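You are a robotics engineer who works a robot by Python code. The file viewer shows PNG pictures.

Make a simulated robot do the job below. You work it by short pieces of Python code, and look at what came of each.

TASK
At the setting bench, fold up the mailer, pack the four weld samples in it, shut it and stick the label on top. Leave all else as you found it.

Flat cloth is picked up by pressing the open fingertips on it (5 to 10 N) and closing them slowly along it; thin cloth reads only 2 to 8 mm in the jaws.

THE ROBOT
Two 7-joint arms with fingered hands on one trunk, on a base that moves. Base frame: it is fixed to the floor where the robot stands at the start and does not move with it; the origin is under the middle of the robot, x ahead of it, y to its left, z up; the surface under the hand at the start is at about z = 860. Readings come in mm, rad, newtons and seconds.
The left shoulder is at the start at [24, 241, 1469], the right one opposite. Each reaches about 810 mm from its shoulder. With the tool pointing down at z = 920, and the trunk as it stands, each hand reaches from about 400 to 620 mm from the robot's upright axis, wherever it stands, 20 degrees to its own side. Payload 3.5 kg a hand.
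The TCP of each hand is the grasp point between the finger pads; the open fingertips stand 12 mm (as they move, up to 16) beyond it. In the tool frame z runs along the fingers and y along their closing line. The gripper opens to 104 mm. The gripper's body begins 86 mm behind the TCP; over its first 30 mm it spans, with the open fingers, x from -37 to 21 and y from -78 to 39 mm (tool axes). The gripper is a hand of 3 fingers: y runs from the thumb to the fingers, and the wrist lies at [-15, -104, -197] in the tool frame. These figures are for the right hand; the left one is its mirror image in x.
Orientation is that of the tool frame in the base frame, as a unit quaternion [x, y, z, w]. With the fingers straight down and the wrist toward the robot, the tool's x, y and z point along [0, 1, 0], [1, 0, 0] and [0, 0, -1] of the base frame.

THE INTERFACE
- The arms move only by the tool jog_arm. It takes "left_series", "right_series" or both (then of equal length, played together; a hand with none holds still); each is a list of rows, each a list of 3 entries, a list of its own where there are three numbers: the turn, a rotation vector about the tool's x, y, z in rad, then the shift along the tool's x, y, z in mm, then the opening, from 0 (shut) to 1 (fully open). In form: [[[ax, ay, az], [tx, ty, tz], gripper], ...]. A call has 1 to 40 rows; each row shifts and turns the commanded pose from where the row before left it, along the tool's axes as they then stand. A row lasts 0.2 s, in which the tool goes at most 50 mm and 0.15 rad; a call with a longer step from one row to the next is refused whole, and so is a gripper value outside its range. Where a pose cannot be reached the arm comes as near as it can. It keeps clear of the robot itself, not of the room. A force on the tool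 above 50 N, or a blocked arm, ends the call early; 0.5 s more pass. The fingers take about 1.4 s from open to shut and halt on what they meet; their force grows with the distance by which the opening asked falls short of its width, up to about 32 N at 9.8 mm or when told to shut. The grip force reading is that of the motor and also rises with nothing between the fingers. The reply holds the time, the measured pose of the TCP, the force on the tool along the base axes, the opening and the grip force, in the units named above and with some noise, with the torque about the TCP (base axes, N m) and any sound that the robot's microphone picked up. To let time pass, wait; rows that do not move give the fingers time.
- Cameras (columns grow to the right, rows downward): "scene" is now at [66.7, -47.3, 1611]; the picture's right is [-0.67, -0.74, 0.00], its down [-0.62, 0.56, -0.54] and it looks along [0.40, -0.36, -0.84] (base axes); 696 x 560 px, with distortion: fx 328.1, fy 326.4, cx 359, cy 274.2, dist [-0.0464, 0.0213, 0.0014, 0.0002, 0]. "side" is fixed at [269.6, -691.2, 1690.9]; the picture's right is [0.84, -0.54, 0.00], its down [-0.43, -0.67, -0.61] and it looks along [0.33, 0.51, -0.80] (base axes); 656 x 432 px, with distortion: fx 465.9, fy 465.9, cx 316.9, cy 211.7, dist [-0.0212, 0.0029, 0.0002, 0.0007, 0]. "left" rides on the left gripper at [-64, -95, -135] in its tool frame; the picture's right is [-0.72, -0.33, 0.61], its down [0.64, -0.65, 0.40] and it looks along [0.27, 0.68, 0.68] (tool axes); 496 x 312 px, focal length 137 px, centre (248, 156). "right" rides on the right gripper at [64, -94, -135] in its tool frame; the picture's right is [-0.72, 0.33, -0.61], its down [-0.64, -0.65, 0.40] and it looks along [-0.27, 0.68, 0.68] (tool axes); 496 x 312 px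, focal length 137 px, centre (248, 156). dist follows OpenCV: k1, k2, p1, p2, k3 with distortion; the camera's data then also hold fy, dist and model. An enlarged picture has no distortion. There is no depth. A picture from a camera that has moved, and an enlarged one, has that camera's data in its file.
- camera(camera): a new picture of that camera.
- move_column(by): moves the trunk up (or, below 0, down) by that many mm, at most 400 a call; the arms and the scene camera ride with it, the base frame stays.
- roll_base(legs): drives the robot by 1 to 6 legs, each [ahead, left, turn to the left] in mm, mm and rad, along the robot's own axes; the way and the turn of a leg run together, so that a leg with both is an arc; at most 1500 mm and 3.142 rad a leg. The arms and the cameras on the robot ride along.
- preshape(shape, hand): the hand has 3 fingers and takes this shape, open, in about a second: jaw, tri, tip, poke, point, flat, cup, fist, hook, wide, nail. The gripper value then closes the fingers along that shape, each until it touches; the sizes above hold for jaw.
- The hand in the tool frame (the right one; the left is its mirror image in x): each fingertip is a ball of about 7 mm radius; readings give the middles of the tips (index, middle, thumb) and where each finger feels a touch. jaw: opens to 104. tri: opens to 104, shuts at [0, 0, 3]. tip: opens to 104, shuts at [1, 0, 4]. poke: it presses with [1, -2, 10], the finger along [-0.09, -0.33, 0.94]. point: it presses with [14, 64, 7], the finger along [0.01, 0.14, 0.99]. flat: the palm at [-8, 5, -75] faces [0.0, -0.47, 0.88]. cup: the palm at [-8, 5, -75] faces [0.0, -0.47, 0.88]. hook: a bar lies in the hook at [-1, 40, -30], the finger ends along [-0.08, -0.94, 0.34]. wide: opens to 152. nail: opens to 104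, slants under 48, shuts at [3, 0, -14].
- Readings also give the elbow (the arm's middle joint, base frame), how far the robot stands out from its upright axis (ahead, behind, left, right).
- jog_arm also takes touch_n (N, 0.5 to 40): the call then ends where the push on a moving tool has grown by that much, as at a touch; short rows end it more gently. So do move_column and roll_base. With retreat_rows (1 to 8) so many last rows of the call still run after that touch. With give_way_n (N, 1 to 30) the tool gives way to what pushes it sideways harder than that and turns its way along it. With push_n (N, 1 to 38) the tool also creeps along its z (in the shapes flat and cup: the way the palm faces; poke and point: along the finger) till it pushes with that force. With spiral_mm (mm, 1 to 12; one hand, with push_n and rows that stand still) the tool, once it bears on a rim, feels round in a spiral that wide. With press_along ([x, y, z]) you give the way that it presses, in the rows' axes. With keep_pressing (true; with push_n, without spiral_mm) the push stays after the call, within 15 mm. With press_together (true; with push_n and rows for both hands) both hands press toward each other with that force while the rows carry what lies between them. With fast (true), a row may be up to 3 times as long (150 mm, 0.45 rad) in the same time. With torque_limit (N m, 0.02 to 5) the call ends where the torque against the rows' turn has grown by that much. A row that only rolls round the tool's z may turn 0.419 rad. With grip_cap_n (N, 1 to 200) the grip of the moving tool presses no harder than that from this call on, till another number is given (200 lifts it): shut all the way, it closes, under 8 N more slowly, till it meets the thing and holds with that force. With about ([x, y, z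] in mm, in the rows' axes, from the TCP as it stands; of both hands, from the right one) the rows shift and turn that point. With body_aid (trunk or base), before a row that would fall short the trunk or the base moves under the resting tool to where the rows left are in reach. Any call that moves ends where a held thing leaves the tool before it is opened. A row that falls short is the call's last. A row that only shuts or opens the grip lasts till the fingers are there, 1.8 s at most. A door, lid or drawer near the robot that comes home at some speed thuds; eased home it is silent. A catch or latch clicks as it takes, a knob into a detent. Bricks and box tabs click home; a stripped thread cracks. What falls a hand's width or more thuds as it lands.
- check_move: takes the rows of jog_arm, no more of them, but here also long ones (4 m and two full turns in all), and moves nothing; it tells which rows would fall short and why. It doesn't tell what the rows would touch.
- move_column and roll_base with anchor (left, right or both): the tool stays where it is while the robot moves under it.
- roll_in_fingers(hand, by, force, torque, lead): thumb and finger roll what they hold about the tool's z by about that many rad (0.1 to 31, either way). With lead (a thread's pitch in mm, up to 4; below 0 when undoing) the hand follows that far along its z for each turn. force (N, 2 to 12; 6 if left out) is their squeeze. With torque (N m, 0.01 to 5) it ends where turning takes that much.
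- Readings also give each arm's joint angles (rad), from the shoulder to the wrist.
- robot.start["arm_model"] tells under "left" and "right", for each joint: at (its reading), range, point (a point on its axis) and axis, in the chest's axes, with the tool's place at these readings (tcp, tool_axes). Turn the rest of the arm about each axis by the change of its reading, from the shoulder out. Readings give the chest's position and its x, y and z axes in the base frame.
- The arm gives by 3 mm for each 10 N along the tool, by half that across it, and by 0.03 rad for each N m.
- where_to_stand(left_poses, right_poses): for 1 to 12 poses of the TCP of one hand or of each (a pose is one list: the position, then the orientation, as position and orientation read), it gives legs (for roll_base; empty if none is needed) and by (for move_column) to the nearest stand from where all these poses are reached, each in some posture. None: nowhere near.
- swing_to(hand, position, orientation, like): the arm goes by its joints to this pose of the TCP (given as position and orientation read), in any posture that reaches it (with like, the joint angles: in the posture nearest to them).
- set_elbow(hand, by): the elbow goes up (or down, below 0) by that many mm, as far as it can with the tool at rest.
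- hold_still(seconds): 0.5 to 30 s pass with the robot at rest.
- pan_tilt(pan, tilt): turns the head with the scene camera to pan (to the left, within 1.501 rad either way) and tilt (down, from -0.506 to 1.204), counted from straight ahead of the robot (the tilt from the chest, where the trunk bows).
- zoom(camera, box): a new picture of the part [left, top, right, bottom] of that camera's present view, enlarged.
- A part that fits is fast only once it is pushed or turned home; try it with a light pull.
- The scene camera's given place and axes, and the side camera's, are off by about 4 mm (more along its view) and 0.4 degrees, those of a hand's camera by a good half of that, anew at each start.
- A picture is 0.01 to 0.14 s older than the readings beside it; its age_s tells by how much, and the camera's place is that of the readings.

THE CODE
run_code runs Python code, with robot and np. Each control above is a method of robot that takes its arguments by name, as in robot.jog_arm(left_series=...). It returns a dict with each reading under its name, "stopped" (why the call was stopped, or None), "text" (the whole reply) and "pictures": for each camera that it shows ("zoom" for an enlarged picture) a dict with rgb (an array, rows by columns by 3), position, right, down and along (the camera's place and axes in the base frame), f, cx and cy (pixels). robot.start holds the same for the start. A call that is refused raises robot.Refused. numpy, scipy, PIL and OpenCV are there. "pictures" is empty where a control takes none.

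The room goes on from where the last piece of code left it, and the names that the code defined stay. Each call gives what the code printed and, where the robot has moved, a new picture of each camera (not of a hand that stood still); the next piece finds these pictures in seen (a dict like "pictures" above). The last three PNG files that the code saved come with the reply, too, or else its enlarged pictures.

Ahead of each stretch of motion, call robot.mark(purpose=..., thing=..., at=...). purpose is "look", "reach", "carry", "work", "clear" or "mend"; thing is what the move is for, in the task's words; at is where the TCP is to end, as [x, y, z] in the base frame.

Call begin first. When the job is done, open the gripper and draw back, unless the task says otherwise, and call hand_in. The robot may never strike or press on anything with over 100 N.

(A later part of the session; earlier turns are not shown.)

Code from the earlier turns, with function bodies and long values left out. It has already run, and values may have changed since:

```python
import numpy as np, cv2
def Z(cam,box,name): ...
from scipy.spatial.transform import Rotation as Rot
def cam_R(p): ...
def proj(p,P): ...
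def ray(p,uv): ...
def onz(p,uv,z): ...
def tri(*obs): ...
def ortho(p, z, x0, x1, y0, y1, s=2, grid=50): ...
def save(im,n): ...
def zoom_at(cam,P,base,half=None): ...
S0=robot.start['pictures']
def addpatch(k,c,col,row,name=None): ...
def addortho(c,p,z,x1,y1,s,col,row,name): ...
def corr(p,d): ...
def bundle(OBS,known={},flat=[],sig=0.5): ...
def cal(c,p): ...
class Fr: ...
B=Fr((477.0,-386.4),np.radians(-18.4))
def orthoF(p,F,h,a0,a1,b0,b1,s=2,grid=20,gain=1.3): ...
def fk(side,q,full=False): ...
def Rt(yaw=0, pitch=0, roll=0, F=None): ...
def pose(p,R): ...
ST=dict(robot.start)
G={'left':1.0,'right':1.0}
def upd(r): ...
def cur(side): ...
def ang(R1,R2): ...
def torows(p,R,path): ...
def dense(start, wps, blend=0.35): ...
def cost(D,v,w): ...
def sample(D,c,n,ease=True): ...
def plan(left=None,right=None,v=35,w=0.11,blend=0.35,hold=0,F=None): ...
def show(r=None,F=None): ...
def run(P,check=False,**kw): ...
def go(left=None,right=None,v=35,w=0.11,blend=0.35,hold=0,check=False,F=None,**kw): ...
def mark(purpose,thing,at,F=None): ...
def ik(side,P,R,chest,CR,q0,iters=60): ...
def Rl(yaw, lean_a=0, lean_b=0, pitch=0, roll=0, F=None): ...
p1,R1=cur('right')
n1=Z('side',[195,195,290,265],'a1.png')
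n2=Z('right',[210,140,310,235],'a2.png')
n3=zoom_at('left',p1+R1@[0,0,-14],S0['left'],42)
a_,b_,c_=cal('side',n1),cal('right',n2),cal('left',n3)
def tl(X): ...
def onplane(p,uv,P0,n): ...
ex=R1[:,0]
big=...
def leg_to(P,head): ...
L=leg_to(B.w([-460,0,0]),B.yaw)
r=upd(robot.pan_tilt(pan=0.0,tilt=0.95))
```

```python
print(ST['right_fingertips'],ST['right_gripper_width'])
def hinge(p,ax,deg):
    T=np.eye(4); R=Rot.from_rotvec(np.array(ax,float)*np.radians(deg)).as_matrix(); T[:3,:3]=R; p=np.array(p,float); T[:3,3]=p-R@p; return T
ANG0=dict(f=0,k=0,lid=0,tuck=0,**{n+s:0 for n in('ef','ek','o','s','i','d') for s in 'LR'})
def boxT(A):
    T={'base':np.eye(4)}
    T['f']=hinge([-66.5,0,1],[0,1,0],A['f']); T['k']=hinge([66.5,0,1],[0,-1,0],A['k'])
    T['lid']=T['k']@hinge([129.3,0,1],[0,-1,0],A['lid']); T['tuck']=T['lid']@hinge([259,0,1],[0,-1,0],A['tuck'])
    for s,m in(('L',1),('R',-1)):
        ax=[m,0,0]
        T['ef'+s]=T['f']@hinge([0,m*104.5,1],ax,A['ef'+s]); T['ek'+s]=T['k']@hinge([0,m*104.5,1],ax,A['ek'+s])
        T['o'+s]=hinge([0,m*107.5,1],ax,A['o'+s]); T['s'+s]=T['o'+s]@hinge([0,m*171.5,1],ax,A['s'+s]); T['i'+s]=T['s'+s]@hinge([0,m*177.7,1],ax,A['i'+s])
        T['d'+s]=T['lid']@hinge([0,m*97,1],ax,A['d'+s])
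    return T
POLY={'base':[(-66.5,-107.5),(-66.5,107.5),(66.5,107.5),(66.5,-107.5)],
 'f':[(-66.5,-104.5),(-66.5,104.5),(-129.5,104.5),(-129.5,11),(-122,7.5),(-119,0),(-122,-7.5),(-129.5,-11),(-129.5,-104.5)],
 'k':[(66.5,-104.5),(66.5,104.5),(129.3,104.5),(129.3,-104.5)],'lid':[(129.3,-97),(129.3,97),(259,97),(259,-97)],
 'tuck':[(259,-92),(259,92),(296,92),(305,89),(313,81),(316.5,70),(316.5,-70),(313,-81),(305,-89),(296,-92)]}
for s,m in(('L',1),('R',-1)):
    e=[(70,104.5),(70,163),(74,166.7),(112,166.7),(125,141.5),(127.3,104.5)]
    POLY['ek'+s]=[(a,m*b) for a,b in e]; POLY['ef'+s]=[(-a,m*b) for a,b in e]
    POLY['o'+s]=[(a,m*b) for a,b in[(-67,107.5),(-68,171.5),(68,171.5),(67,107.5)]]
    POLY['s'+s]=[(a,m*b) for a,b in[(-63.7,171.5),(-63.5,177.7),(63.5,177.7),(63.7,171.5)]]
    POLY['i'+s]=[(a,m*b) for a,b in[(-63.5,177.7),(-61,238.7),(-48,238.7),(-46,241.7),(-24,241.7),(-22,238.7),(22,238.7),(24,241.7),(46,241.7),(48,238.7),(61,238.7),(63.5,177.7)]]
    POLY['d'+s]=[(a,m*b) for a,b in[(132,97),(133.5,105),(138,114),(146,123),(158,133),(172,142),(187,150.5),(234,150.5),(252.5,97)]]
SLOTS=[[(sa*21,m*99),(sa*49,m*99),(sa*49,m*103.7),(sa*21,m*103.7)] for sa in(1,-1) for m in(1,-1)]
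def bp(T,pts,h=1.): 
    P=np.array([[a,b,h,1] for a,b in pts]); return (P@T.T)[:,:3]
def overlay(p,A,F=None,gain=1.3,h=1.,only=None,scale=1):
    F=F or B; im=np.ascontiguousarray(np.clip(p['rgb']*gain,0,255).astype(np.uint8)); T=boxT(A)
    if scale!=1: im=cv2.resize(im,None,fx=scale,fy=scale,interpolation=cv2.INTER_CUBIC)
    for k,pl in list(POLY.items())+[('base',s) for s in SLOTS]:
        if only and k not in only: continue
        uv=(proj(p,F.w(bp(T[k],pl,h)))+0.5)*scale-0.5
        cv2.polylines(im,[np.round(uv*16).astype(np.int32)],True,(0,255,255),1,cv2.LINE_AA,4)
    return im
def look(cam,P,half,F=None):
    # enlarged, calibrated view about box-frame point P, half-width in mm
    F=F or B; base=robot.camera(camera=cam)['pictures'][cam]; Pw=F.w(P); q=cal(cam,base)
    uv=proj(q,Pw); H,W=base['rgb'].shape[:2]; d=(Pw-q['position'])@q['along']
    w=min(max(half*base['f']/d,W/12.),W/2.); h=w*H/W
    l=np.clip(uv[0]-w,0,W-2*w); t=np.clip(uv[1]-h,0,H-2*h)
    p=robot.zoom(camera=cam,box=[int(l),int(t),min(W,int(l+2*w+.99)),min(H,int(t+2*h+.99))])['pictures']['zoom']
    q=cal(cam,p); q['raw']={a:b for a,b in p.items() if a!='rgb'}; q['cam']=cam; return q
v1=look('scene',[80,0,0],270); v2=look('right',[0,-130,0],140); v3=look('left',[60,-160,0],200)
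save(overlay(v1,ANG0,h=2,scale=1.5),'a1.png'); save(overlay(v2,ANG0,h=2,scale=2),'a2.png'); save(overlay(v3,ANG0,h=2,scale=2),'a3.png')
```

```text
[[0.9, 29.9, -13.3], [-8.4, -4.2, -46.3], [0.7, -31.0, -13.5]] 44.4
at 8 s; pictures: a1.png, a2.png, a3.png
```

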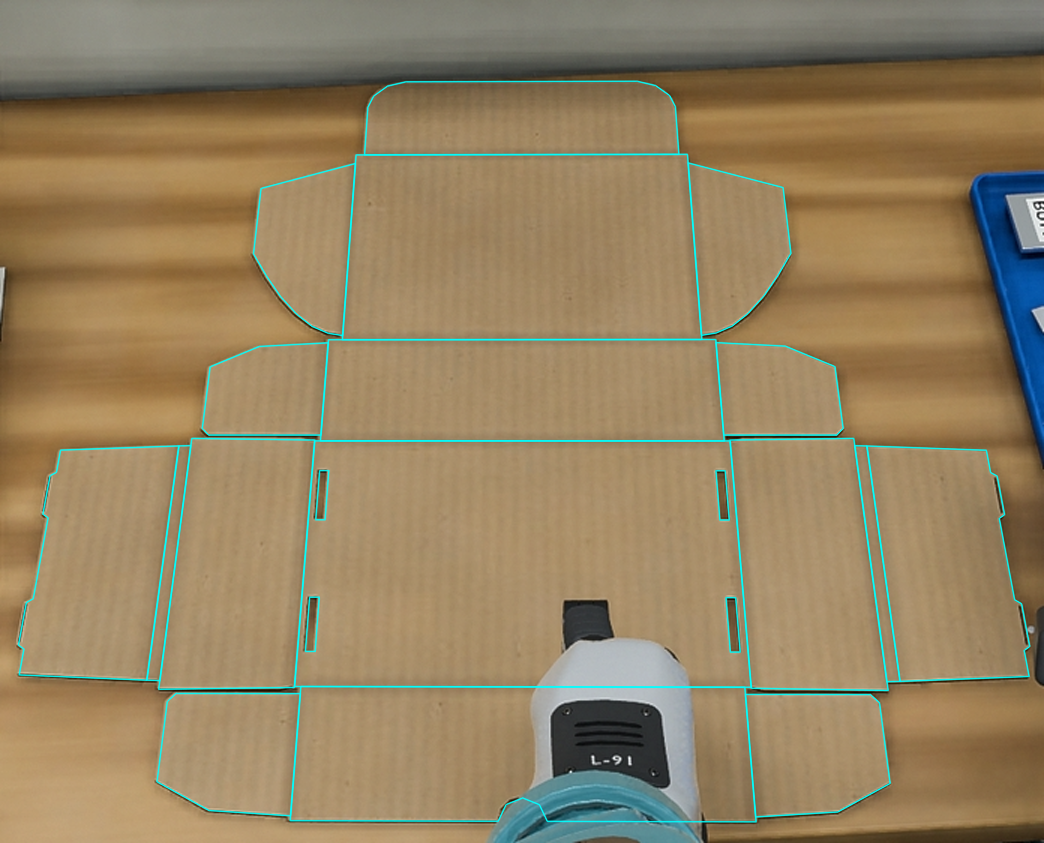

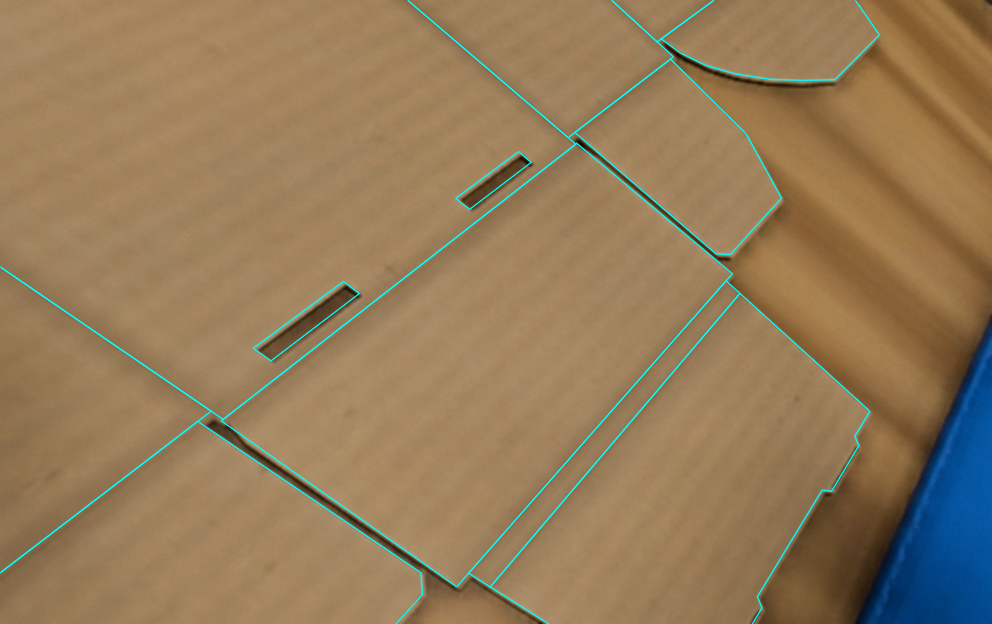

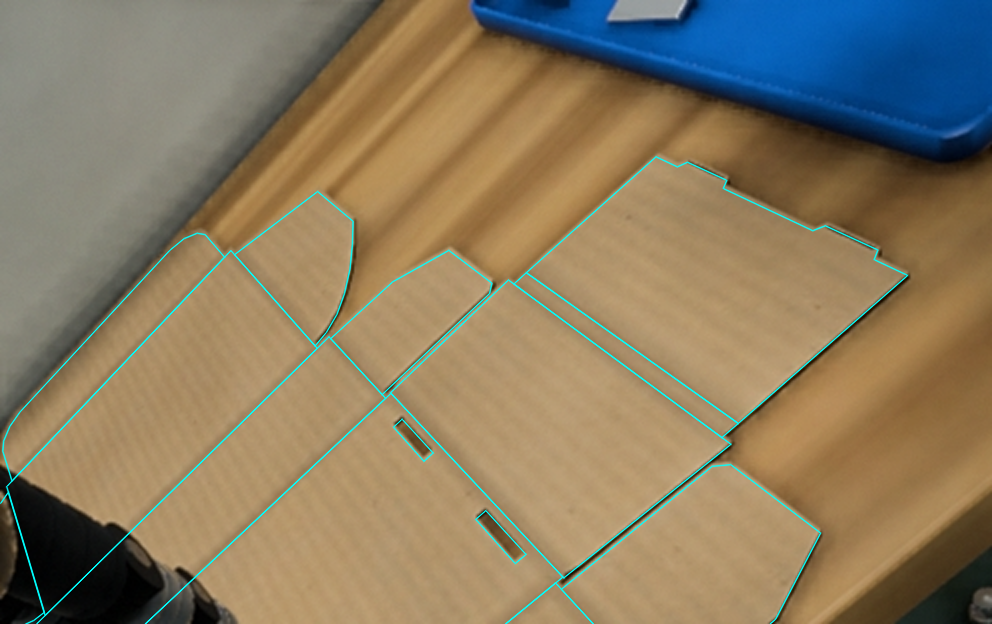

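```python
RH=Rt(-75,2,38)
tipsL=np.array([[-6.2,58.5,2.9],[11.5,59.5,4.1],[0.3,-59.3,2.3]])
print((tipsL@RH.T@B.R).round(1))
for dz in(0,320):
    q,e,pts=ik('left',B.w([-25,30,30]),RH,B.w([-457+dz/10,-2,609-dz]),B.R,ST['left_joint angles']); print(round(e,1),q.round(2),B.l(pts[3]).round(0),B.l(pts[5]).round(0))
P=plan(left=[([-70,20,85],Rt(-50,1,25)),([-25,30,32],RH)],right=[([70,-114,60],Rt(0,-3))])
run(P,check=True)
```

```text
[[ 12.2 -57.5  -4.1]
 [ 26.5 -54.3   5.9]
 [-13.7  57.6  -3.7]]
0.0 [ 0.62  0.29 -1.63  1.15 -0.54 -0.41  0.72] [-266.  298.  366.] [-159.  108.  191.]
0.0 [ 0.93  0.58 -1.3   2.28  0.36 -1.25  0.07] [-186.  381.  135.] [-159.  108.  191.]
15 rows; every row is in reach
left fingertips at the last pose, as now bent (base frame): [[457.0, -408.0, 888.0], [471.0, -410.0, 898.0], [468.0, -292.0, 888.0]]
right fingertips at the last pose, as now bent (base frame): [[538.0, -526.0, 932.0], [504.0, -525.0, 967.0], [480.0, -507.0, 935.0]]
at 8 s; pictures: scene, side
```

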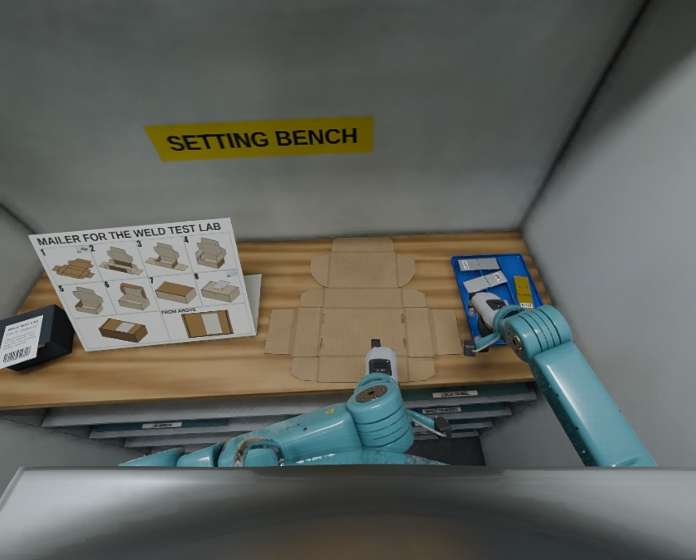

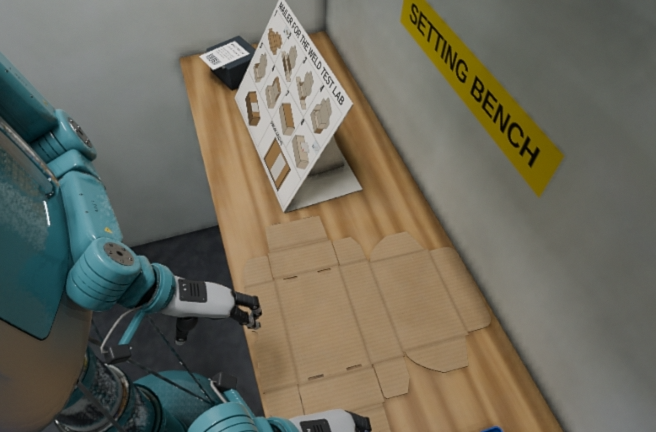

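```python
mark('reach','mailer',[70,-114,60])
r=run(P); show(r)
r=upd(robot.move_column(by=-320,anchor='both')); show(r); print(B.l(ST['chest position']),ST['chest axes'],ST['trunk travel left (down, up)'],ST['stands out'])
```

```text
left [-25.7  29.2  31.6] F [ 0.1 -0.3  1. ] w 103.6 gf 0.1 elb [-273.  299.  359.] q [ 0.59  0.3  -1.55  1.16 -0.52 -0.39  0.62]
right [  70.7 -114.5   59.3] F [0.5 0.2 0. ] w 44.4 gf 0.1 elb [-263. -237.  358.] q [ 0.54  0.04 -0.63  0.87 -0.01 -0.8   0.64]
left [-24.2  29.7  33. ] F [0.3 0.4 0.9] w 103.6 gf 0.0 elb [-136.  384.  176.] q [ 1.3   0.61 -1.54  2.38  0.32 -1.27  0.3 ]
right [  70.2 -114.5   59.6] F [-0.9  0.5  0.4] w 44.8 gf 0.1 elb [-167. -266.   66.] q [ 0.84  0.13 -0.5   1.96  0.16 -1.96  0.55]
[-395.8559   -3.1106  291.2   ] [[0.935, -0.3081, -0.1756], [0.313, 0.9498, 0.0], [0.1668, -0.0549, 0.9845]] [-243.0, 511.0] [600.0, 240.0, 448.0, 329.0]
at 17 s; pictures: scene, right, left, side
```

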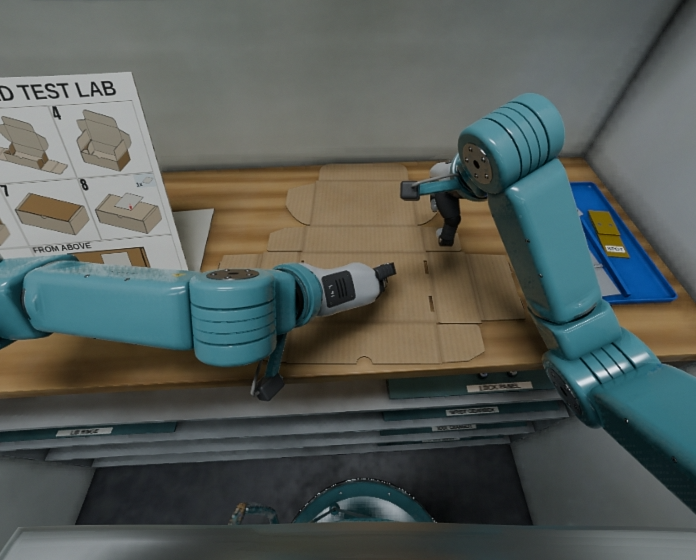

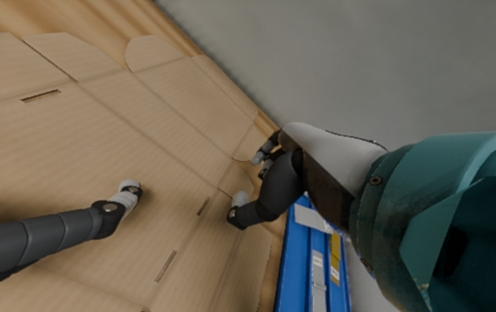

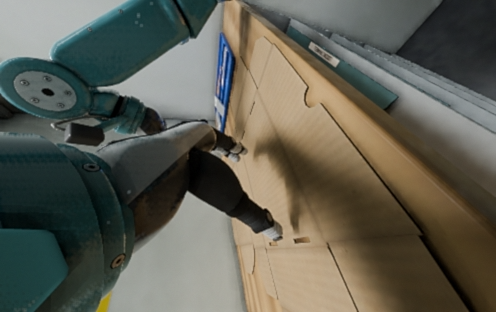

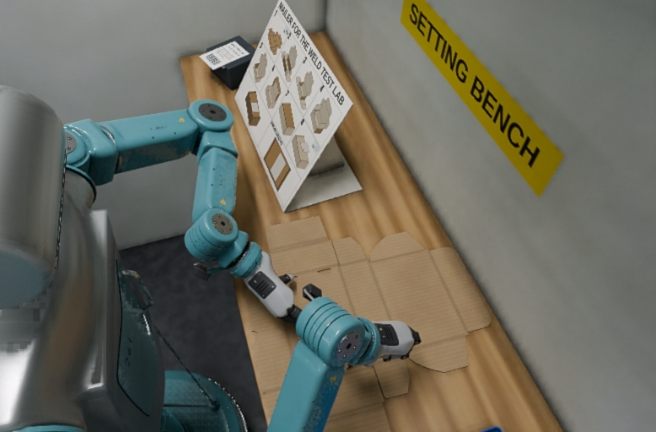

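```python
NI=np.array([1,29.5,-4.5]); NT=np.array([0.7,-30,-4.5])
def at(pt,R,target,F=None):
    F=F or B; return np.array(target,float)-F.R.T@R@np.array(pt,float)
def ptnow(side,pt,F=None):
    p,R=cur(side); return (F or B).l(p+R@np.array(pt,float))
def tips(side,F=None): return np.array([ptnow(side,t,F) for t in ST[side+'_fingertips']]).round(1)
def tooldir(side,d,F=None): return [float(x) for x in cur(side)[1].T@(F or B).R@np.array(d,float)]
def still(side,n): return [[[0,0,0],[0,0,0],G[side]]]*n
def press(side,n,rows=5,d=(0,0,-1),keep=True,F=None,**kw):
    r=upd(robot.jog_arm(**{side+'_series':still(side,rows)},push_n=n,press_along=tooldir(side,d,F),**({'keep_pressing':True} if keep else {}),**kw)); show(r,F); return r
RS=Rt(-15,-5)
tg=at(NI,RS,[254,-113,7])
mark('reach','mailer',tg)
r=go(left=[([-25,30,17],RH)],right=[(tg+[-25,0,30],RS),(tg,RS)])
mark('work','mailer',[-25,30,12])
r=press('left',12); print(r['text']); print(tips('left'),tips('right'),ptnow('right',NI))
v=look('right',[240,-110,0],40); save(overlay(v,ANG0,h=2,scale=2),'a1.png')
```

```text
left [-25.8  30.1  16.1] F [ 0.1  0.6 -0.5] w 103.6 gf 0.1 elb [-140.  386.  166.] q [ 1.27  0.6  -1.56  2.36  0.28 -1.26  0.3 ]
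right [ 225.6 -106.7    4. ] F [-0.7 -0.3  0.3] w 44.8 gf 0.1 elb [ -97. -247.  165.] q [ 1.27  0.08 -0.81  1.    0.33 -1.46  0.86]
   left_mean force: [-1.37, 1.32, 9.49]
   left_touch: [[-9.2, 64.1, 7.1], -, [-1.9, -65.0, 6.2]]
   right_mean force: [-0.17, 0.06, 0.13]
left [-25.9  28.3  10.9] F [-1.7  1.  13.9] w 100.5 gf 0.0 elb [-143.  385.  161.] q [ 1.25  0.6  -1.56  2.35  0.25 -1.24  0.3 ]
right [ 225.1 -106.4    4.3] F [ 0. -1.  0.] w 44.8 gf 0.1 elb [ -97. -247.  165.] q [ 1.26  0.08 -0.81  1.    0.33 -1.45  0.86]
time_s: 20.1
left_position: [461.4, -351.4, 870.9]
left_orientation: [0.944, -0.022, 0.327, 0.029]
left_wrist_force: [-1.3, 1.5, 13.9]
left_mean force: [-1.37, 1.32, 9.49]
left_still pressing with: 12
left_wrist_torque: [0.0, 0.03, 0.01]
left_gripper_width: 100.5
left_grip_force: 0.0
left_shape: jaw
left_fingertips: [[-4.8, 58.9, 2.3], [11.5, 59.5, 4.1], [2.0, -60.4, 0.1]]
left_touch: [[-9.2, 64.1, 7.1], -, [-1.9, -65.0, 6.2]]
left_joint angles: [1.255, 0.604, -1.564, 2.353, 0.251, -1.243, 0.302]
left_elbow: [462.5, 24.0, 1021.4]
right_position: [657.0, -558.4, 864.3]
right_orientation: [0.879, 0.475, -0.021, -0.039]
right_wrist_force: [-0.3, -1.0, 0.0]
right_mean force: [-0.17, 0.06, 0.13]
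right_wrist_torque: [-0.01, 0.0, -0.03]
right_gripper_width: 44.8
right_grip_force: 0.1
right_shape: nail
right_fingertips: [[0.9, 29.9, -13.3], [-8.4, -4.2, -46.3], [0.7, -31.0, -13.5]]
right_joint angles: [1.265, 0.077, -0.806, 1.0, 0.33, -1.454, 0.857]
right_elbow: [307.2, -590.2, 1025.2]
left joints allow a turn about the tool's z of: [4.189, -1.047]
trunk travel left (down, up): [-243.0, 511.0]
robot x, y, heading: [40.8, -243.9, -0.319]
stands out: [754.0, 240.0, 447.0, 319.0]
chest position: [100.3, -263.6, 1149.1]
chest axes: [[0.9348, -0.308, -0.1768], [0.3129, 0.9498, -0.0001], [0.168, -0.0552, 0.9842]]
head pan, tilt: [0.002, 0.949]
[[-12.9 -29.4   8.5]
 [  0.6 -26.   17.2]
 [-39.8  87.1   9.6]] [[ 255.2 -113.4   14.9]
 [ 222.9 -114.5   50.8]
 [ 196.6  -98.1   20.5]] [ 254.1359 -113.0452    6.172 ]
at 20 s; pictures: scene, right, left, side, a1.png
```

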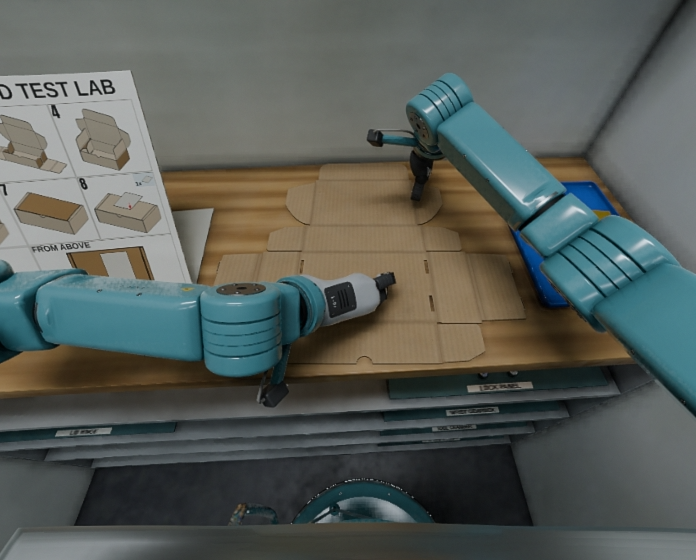

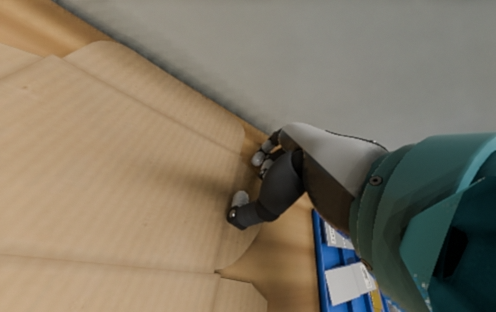

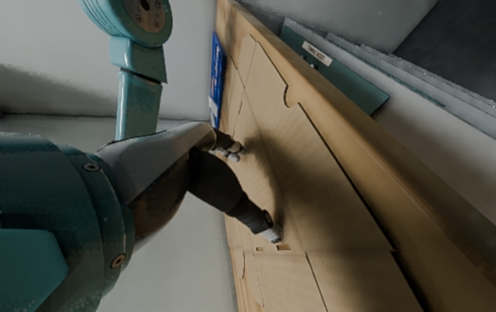

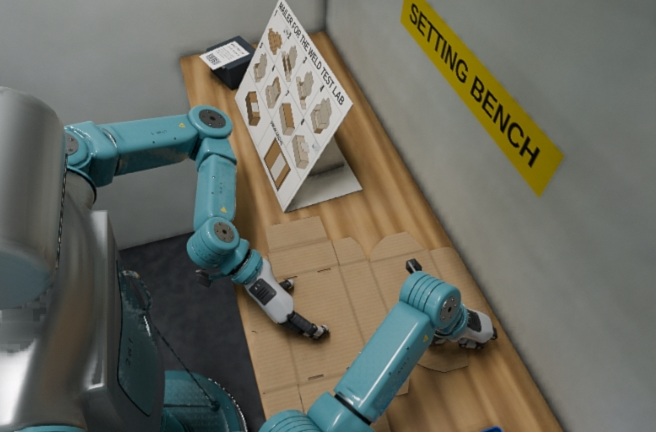

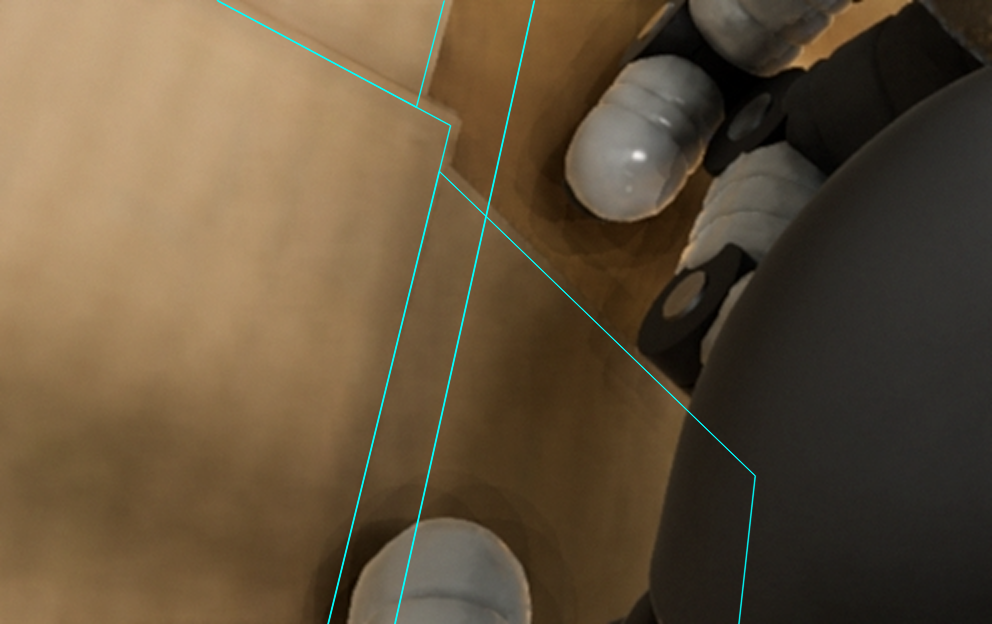

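```python
def steps(side,d,n,F=None,g=None):
    t=[float(x) for x in np.array(tooldir(side,d,F))/n]
    return [[[0,0,0],t,G[side] if g is None else g]]*n
def info(r,side,pt=None,F=None):
    F=F or B
    print(side,'tips',tips(side,F).tolist(),'touch',r.get(side+'_touch'),'meanF',None if r.get(side+'_mean force') is None else (np.array(r[side+'_mean force'])@F.R).round(2),'' if pt is None else ptnow(side,pt,F).round(1))
mark('work','mailer',at(NI,RS,[245,-111,0]))
r=press('right',2.5,rows=4,keep=False); info(r,'right',NI)
r=upd(robot.jog_arm(right_series=steps('right',[-7.7,2.1,0],4)+still('right',3),push_n=2.5,press_along=tooldir('right',(0,0,-1)))); show(r); info(r,'right',NI)
v=look('right',[245,-110,0],40); save(overlay(v,ANG0,h=2,scale=2,only=['lid','dR','tuck']),'a1.png')
```

```text
left_mean force: [0.67, 0.37, 13.65]
   left_touch: [[-10.1, 62.0, 7.7], -, [-4.1, -64.5, 5.6]]
   right_mean force: [-0.24, 0.08, 0.13]
left [-24.4  26.5  13.9] F [ 1.5 -1.5 11.9] w 101.0 gf 0.0 elb [-141.  385.  161.] q [ 1.26  0.6  -1.56  2.35  0.25 -1.24  0.3 ]
right [ 224.3 -108.1    1. ] F [ 0.2  0.8 -0.3] w 44.8 gf 0.1 elb [ -97. -244.  162.] q [ 1.26  0.08 -0.81  1.    0.33 -1.45  0.86]
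right tips [[254.5, -115.2, 11.6], [222.1, -116.2, 47.5], [195.8, -99.9, 17.2]] touch None meanF [-0.25  0.    0.13] [ 253.3 -114.8    2.9]
   left_mean force: [-0.57, -1.05, 12.94]
   left_touch: [[-10.5, 58.2, 10.2], -, [-5.3, -63.7, 7.0]]
   right_mean force: [3.88, -1.35, 1.91]
   right_touch: [[-1.9, 28.5, -7.3], -, -]
left [-25.9  26.1  14. ] F [-0.7 -1.5 12.8] w 96.7 gf 0.0 elb [-141.  385.  161.] q [ 1.26  0.6  -1.56  2.36  0.26 -1.24  0.3 ]
right [ 219.2 -105.9   -1.6] F [ 5.  -1.   2.1] w 46.0 gf 0.1 elb [-102. -247.  155.] q [ 1.24  0.09 -0.81  1.05  0.32 -1.46  0.88]
right tips [[251.7, -113.9, 9.4], [216.8, -114.0, 44.9], [190.7, -97.6, 14.5]] touch [[-1.9, 28.5, -7.3], None, None] meanF [ 4.11 -0.06  1.91] [ 248.3 -112.6    0.4]
at 24 s; pictures: scene, right, left, side, a1.png
```

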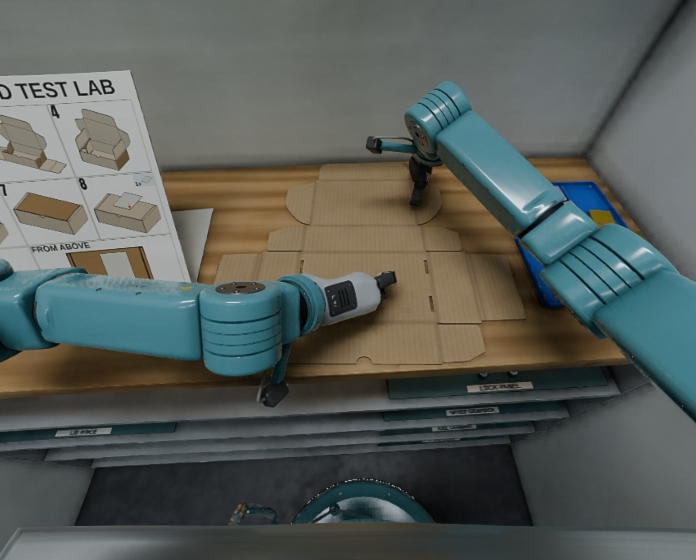

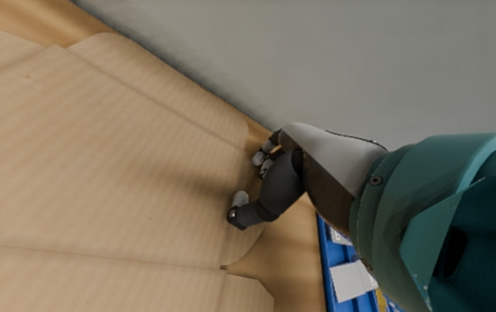

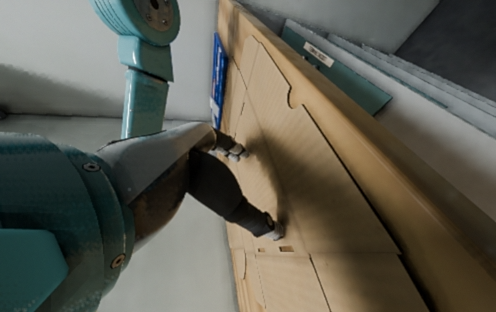

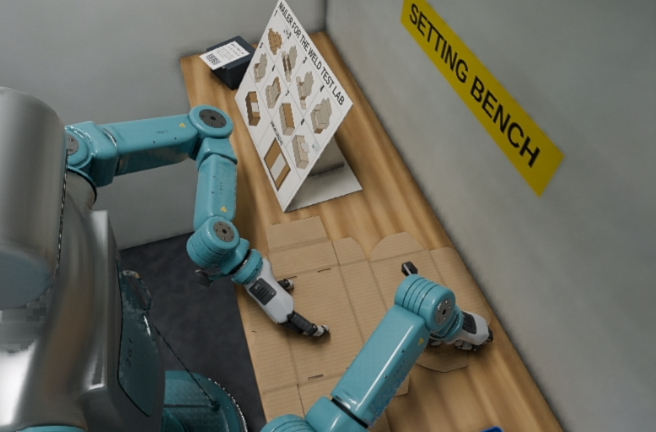

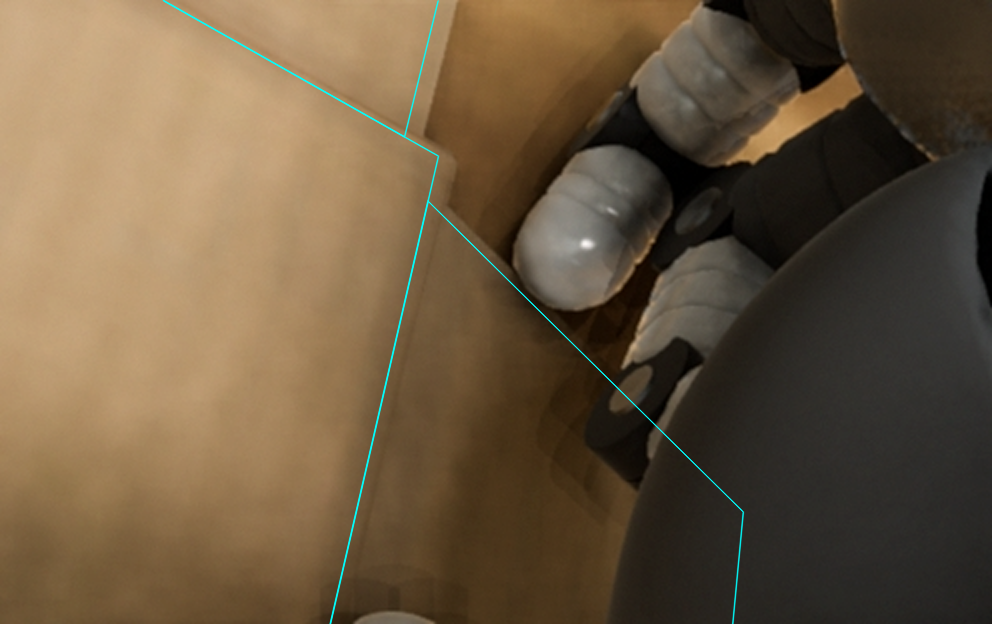

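```python
print(ST['right_fingertips'],ST['left_fingertips'],tips('left'))
v1=look('scene',[245,-110,0],40); save(overlay(v1,ANG0,h=2,scale=1.5,only=['lid','dR','tuck']),'a1.png')
v2=look('left',[245,-110,0],40); save(overlay(v2,ANG0,h=2,scale=2,only=['lid','dR','tuck']),'a2.png')
v3=look('side',[150,-60,0],190); save(overlay(v3,ANG0,h=2,scale=1.6),'a3.png')
```

```text
[[0.6, 32.4, -13.8], [-8.4, -4.2, -46.3], [0.7, -31.0, -13.5]] [[-5.5, 52.0, 5.1], [11.5, 59.5, 4.1], [-1.2, -59.6, 2.5]] [[-13.6 -24.8   8.9]
 [  0.5 -28.2  20.5]
 [-40.5  83.7   8.7]]
at 29 s; pictures: a1.png, a2.png, a3.png
```

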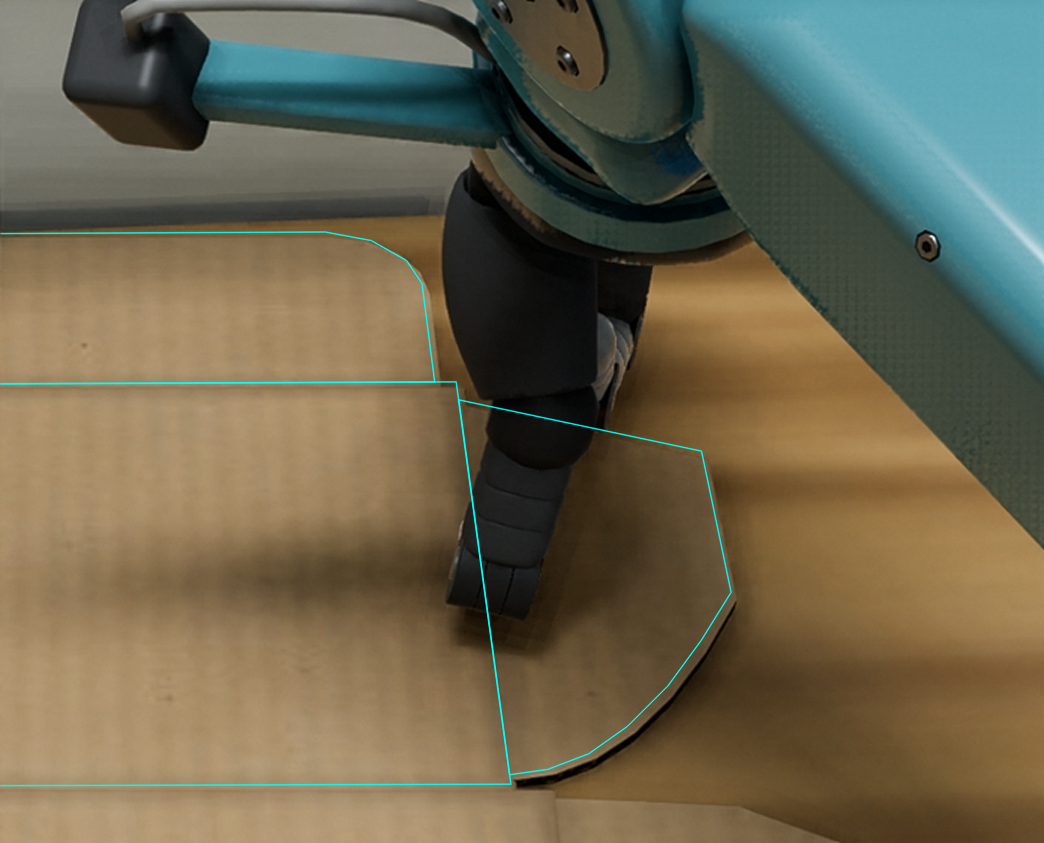

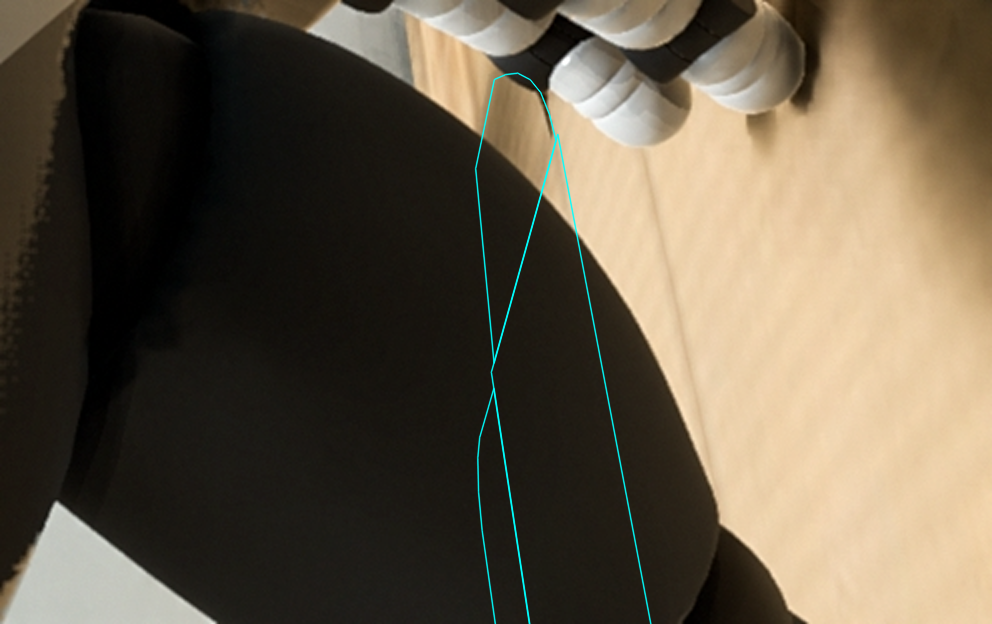

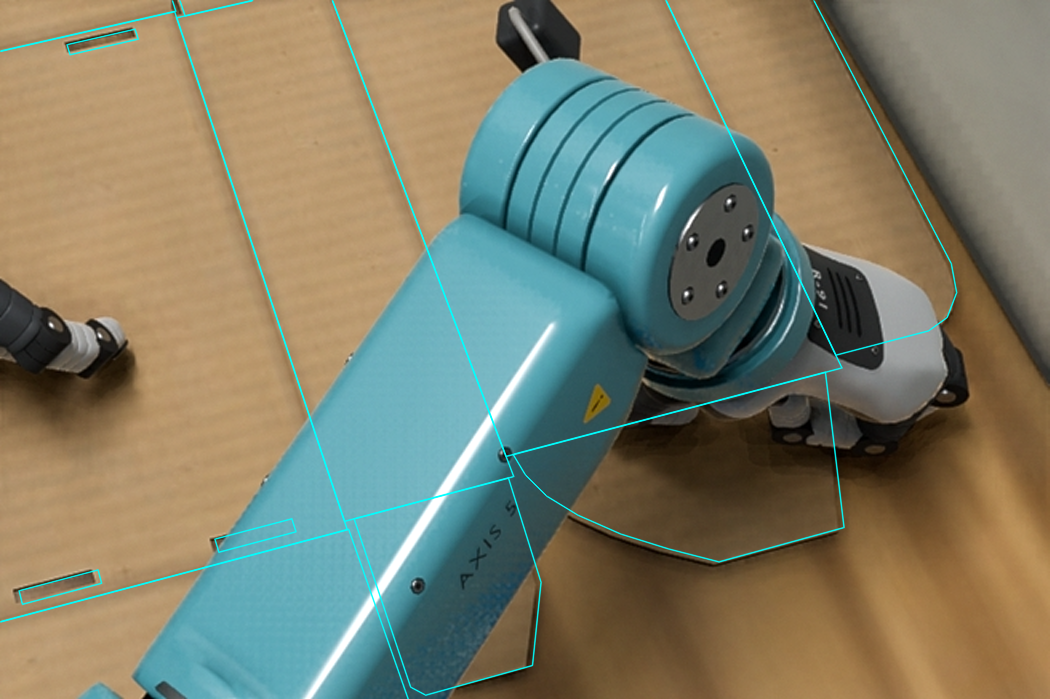

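```python
mark('work','mailer',at(NI,RS,[246,-112,18]))
r=upd(robot.jog_arm(right_series=steps('right',[0,0,18],6)+still('right',2),push_n=3.5,press_along=tooldir('right',(-0.97,0.24,0)))); show(r); info(r,'right',NI); print(ST['right_fingertips'])
v=look('right',[235,-110,10],50); save(overlay(v,ANG0,h=2,scale=2,only=['dR','tuck']),'a1.png')
```

```text
left_mean force: [-2.2, 1.44, 11.98]
   left_touch: [[-9.1, 56.3, 11.1], -, [-4.1, -62.4, 8.8]]
   right_mean force: [2.32, -2.24, -0.49]
   right_touch: [[2.2, 27.0, -6.8], -, -]
left [-26.5  28.7  14.7] F [-2.5 -0.4 12.3] w 90.4 gf 0.1 elb [-142.  385.  162.] q [ 1.26  0.6  -1.56  2.36  0.26 -1.25  0.3 ]
right [ 217.2 -106.3   15.8] F [ 3.8 -0.5 -0.7] w 44.8 gf 0.1 elb [ -98. -247.  161.] q [ 1.26  0.09 -0.8   1.07  0.33 -1.5   0.87]
right tips [[246.8, -113.3, 26.9], [215.0, -114.4, 62.3], [188.7, -98.0, 32.0]] touch [[2.2, 27.0, -6.8], None, None] meanF [ 2.91 -1.39 -0.49] [ 246.2 -113.    17.6]
[[0.9, 29.3, -13.8], [-8.4, -4.2, -46.3], [0.7, -31.0, -13.5]]
at 33 s; pictures: scene, right, left, side, a1.png
```

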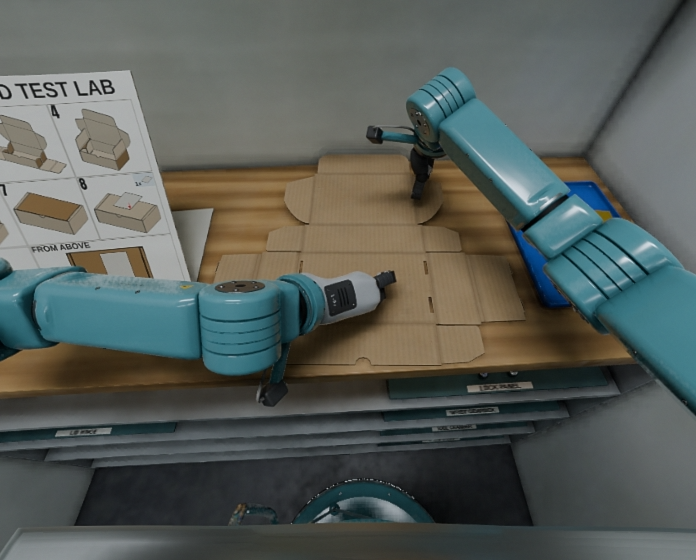

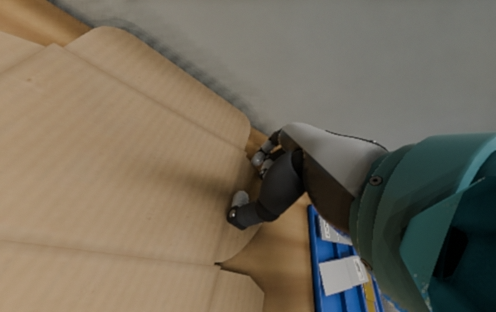

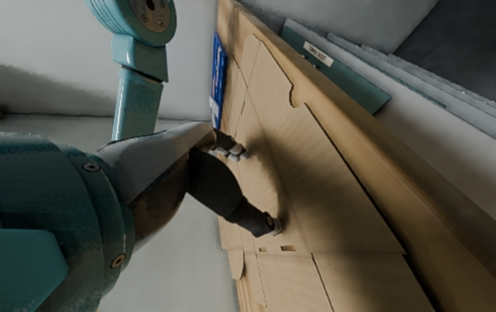

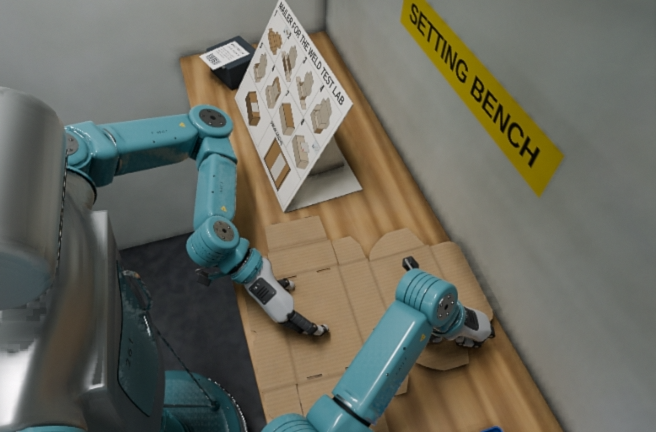

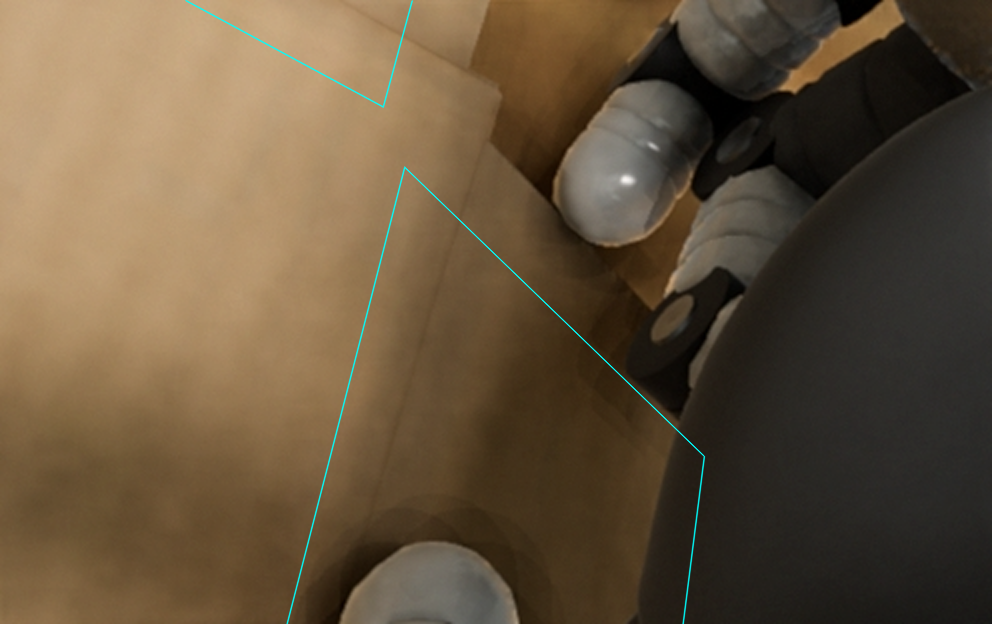

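```python
p0=ptnow('right',NI); c=np.array([65,p0[1],1.]); rad=np.hypot(p0[0]-c[0],p0[2]-c[2]); th0=np.degrees(np.arctan2(p0[2]-c[2],p0[0]-c[0]))
pn,Rn=cur('right')
ths=th0+(40-th0)*np.cumsum([.5]+[1]*11+[.5])/12
path=[(pn+B.R@(c+rad*np.array([np.cos(np.radians(t)),0,np.sin(np.radians(t))])-p0),Rn,G['right']) for t in ths]
rows=torows(pn,Rn,path)
mark('work','mailer',B.l(path[-1][0]))
r=upd(robot.jog_arm(right_series=rows+still('right',2),push_n=3,press_along=tooldir('right',(-0.9,0.12,-0.42)))); show(r); info(r,'right',NI); print(ST['right_fingertips'],ST['left_fingertips'])
A=dict(ANG0,k=34,lid=8)
v3=look('side',[120,0,50],230); save(overlay(v3,A,h=2,scale=1.6),'a3.png')
v1=look('scene',[120,0,50],230); save(overlay(v1,A,h=2,scale=1.5),'a1.png')
```

```text
left_mean force: [-1.55, 1.82, 12.04]
   left_touch: [[-10.0, 56.2, 10.6], -, [-4.4, -61.0, 9.6]]
   right_mean force: [0.14, 0.09, 0.34]
left [-25.4  28.4  15. ] F [-2.3  1.  12.7] w 90.5 gf 0.1 elb [-142.  385.  162.] q [ 1.26  0.6  -1.56  2.36  0.27 -1.25  0.3 ]
right [ 167.3 -104.5  111.2] F [ 0.4 -0.1 -0.1] w 44.4 gf 0.0 elb [ -91. -267.  176.] q [ 1.31  0.14 -0.73  1.42  0.38 -1.86  0.9 ]
right tips [[197.0, -111.5, 122.3], [165.1, -112.7, 157.7], [138.8, -96.2, 127.4]] touch None meanF [0.1  0.13 0.34] [ 196.4 -111.2  113. ]
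[[0.9, 29.3, -13.8], [-8.4, -4.2, -46.3], [0.7, -31.0, -13.5]] [[-5.7, 51.0, 5.6], [11.5, 59.5, 4.1], [-1.1, -54.8, 2.4]]
at 39 s; pictures: scene, right, side, a3.png, a1.png
```

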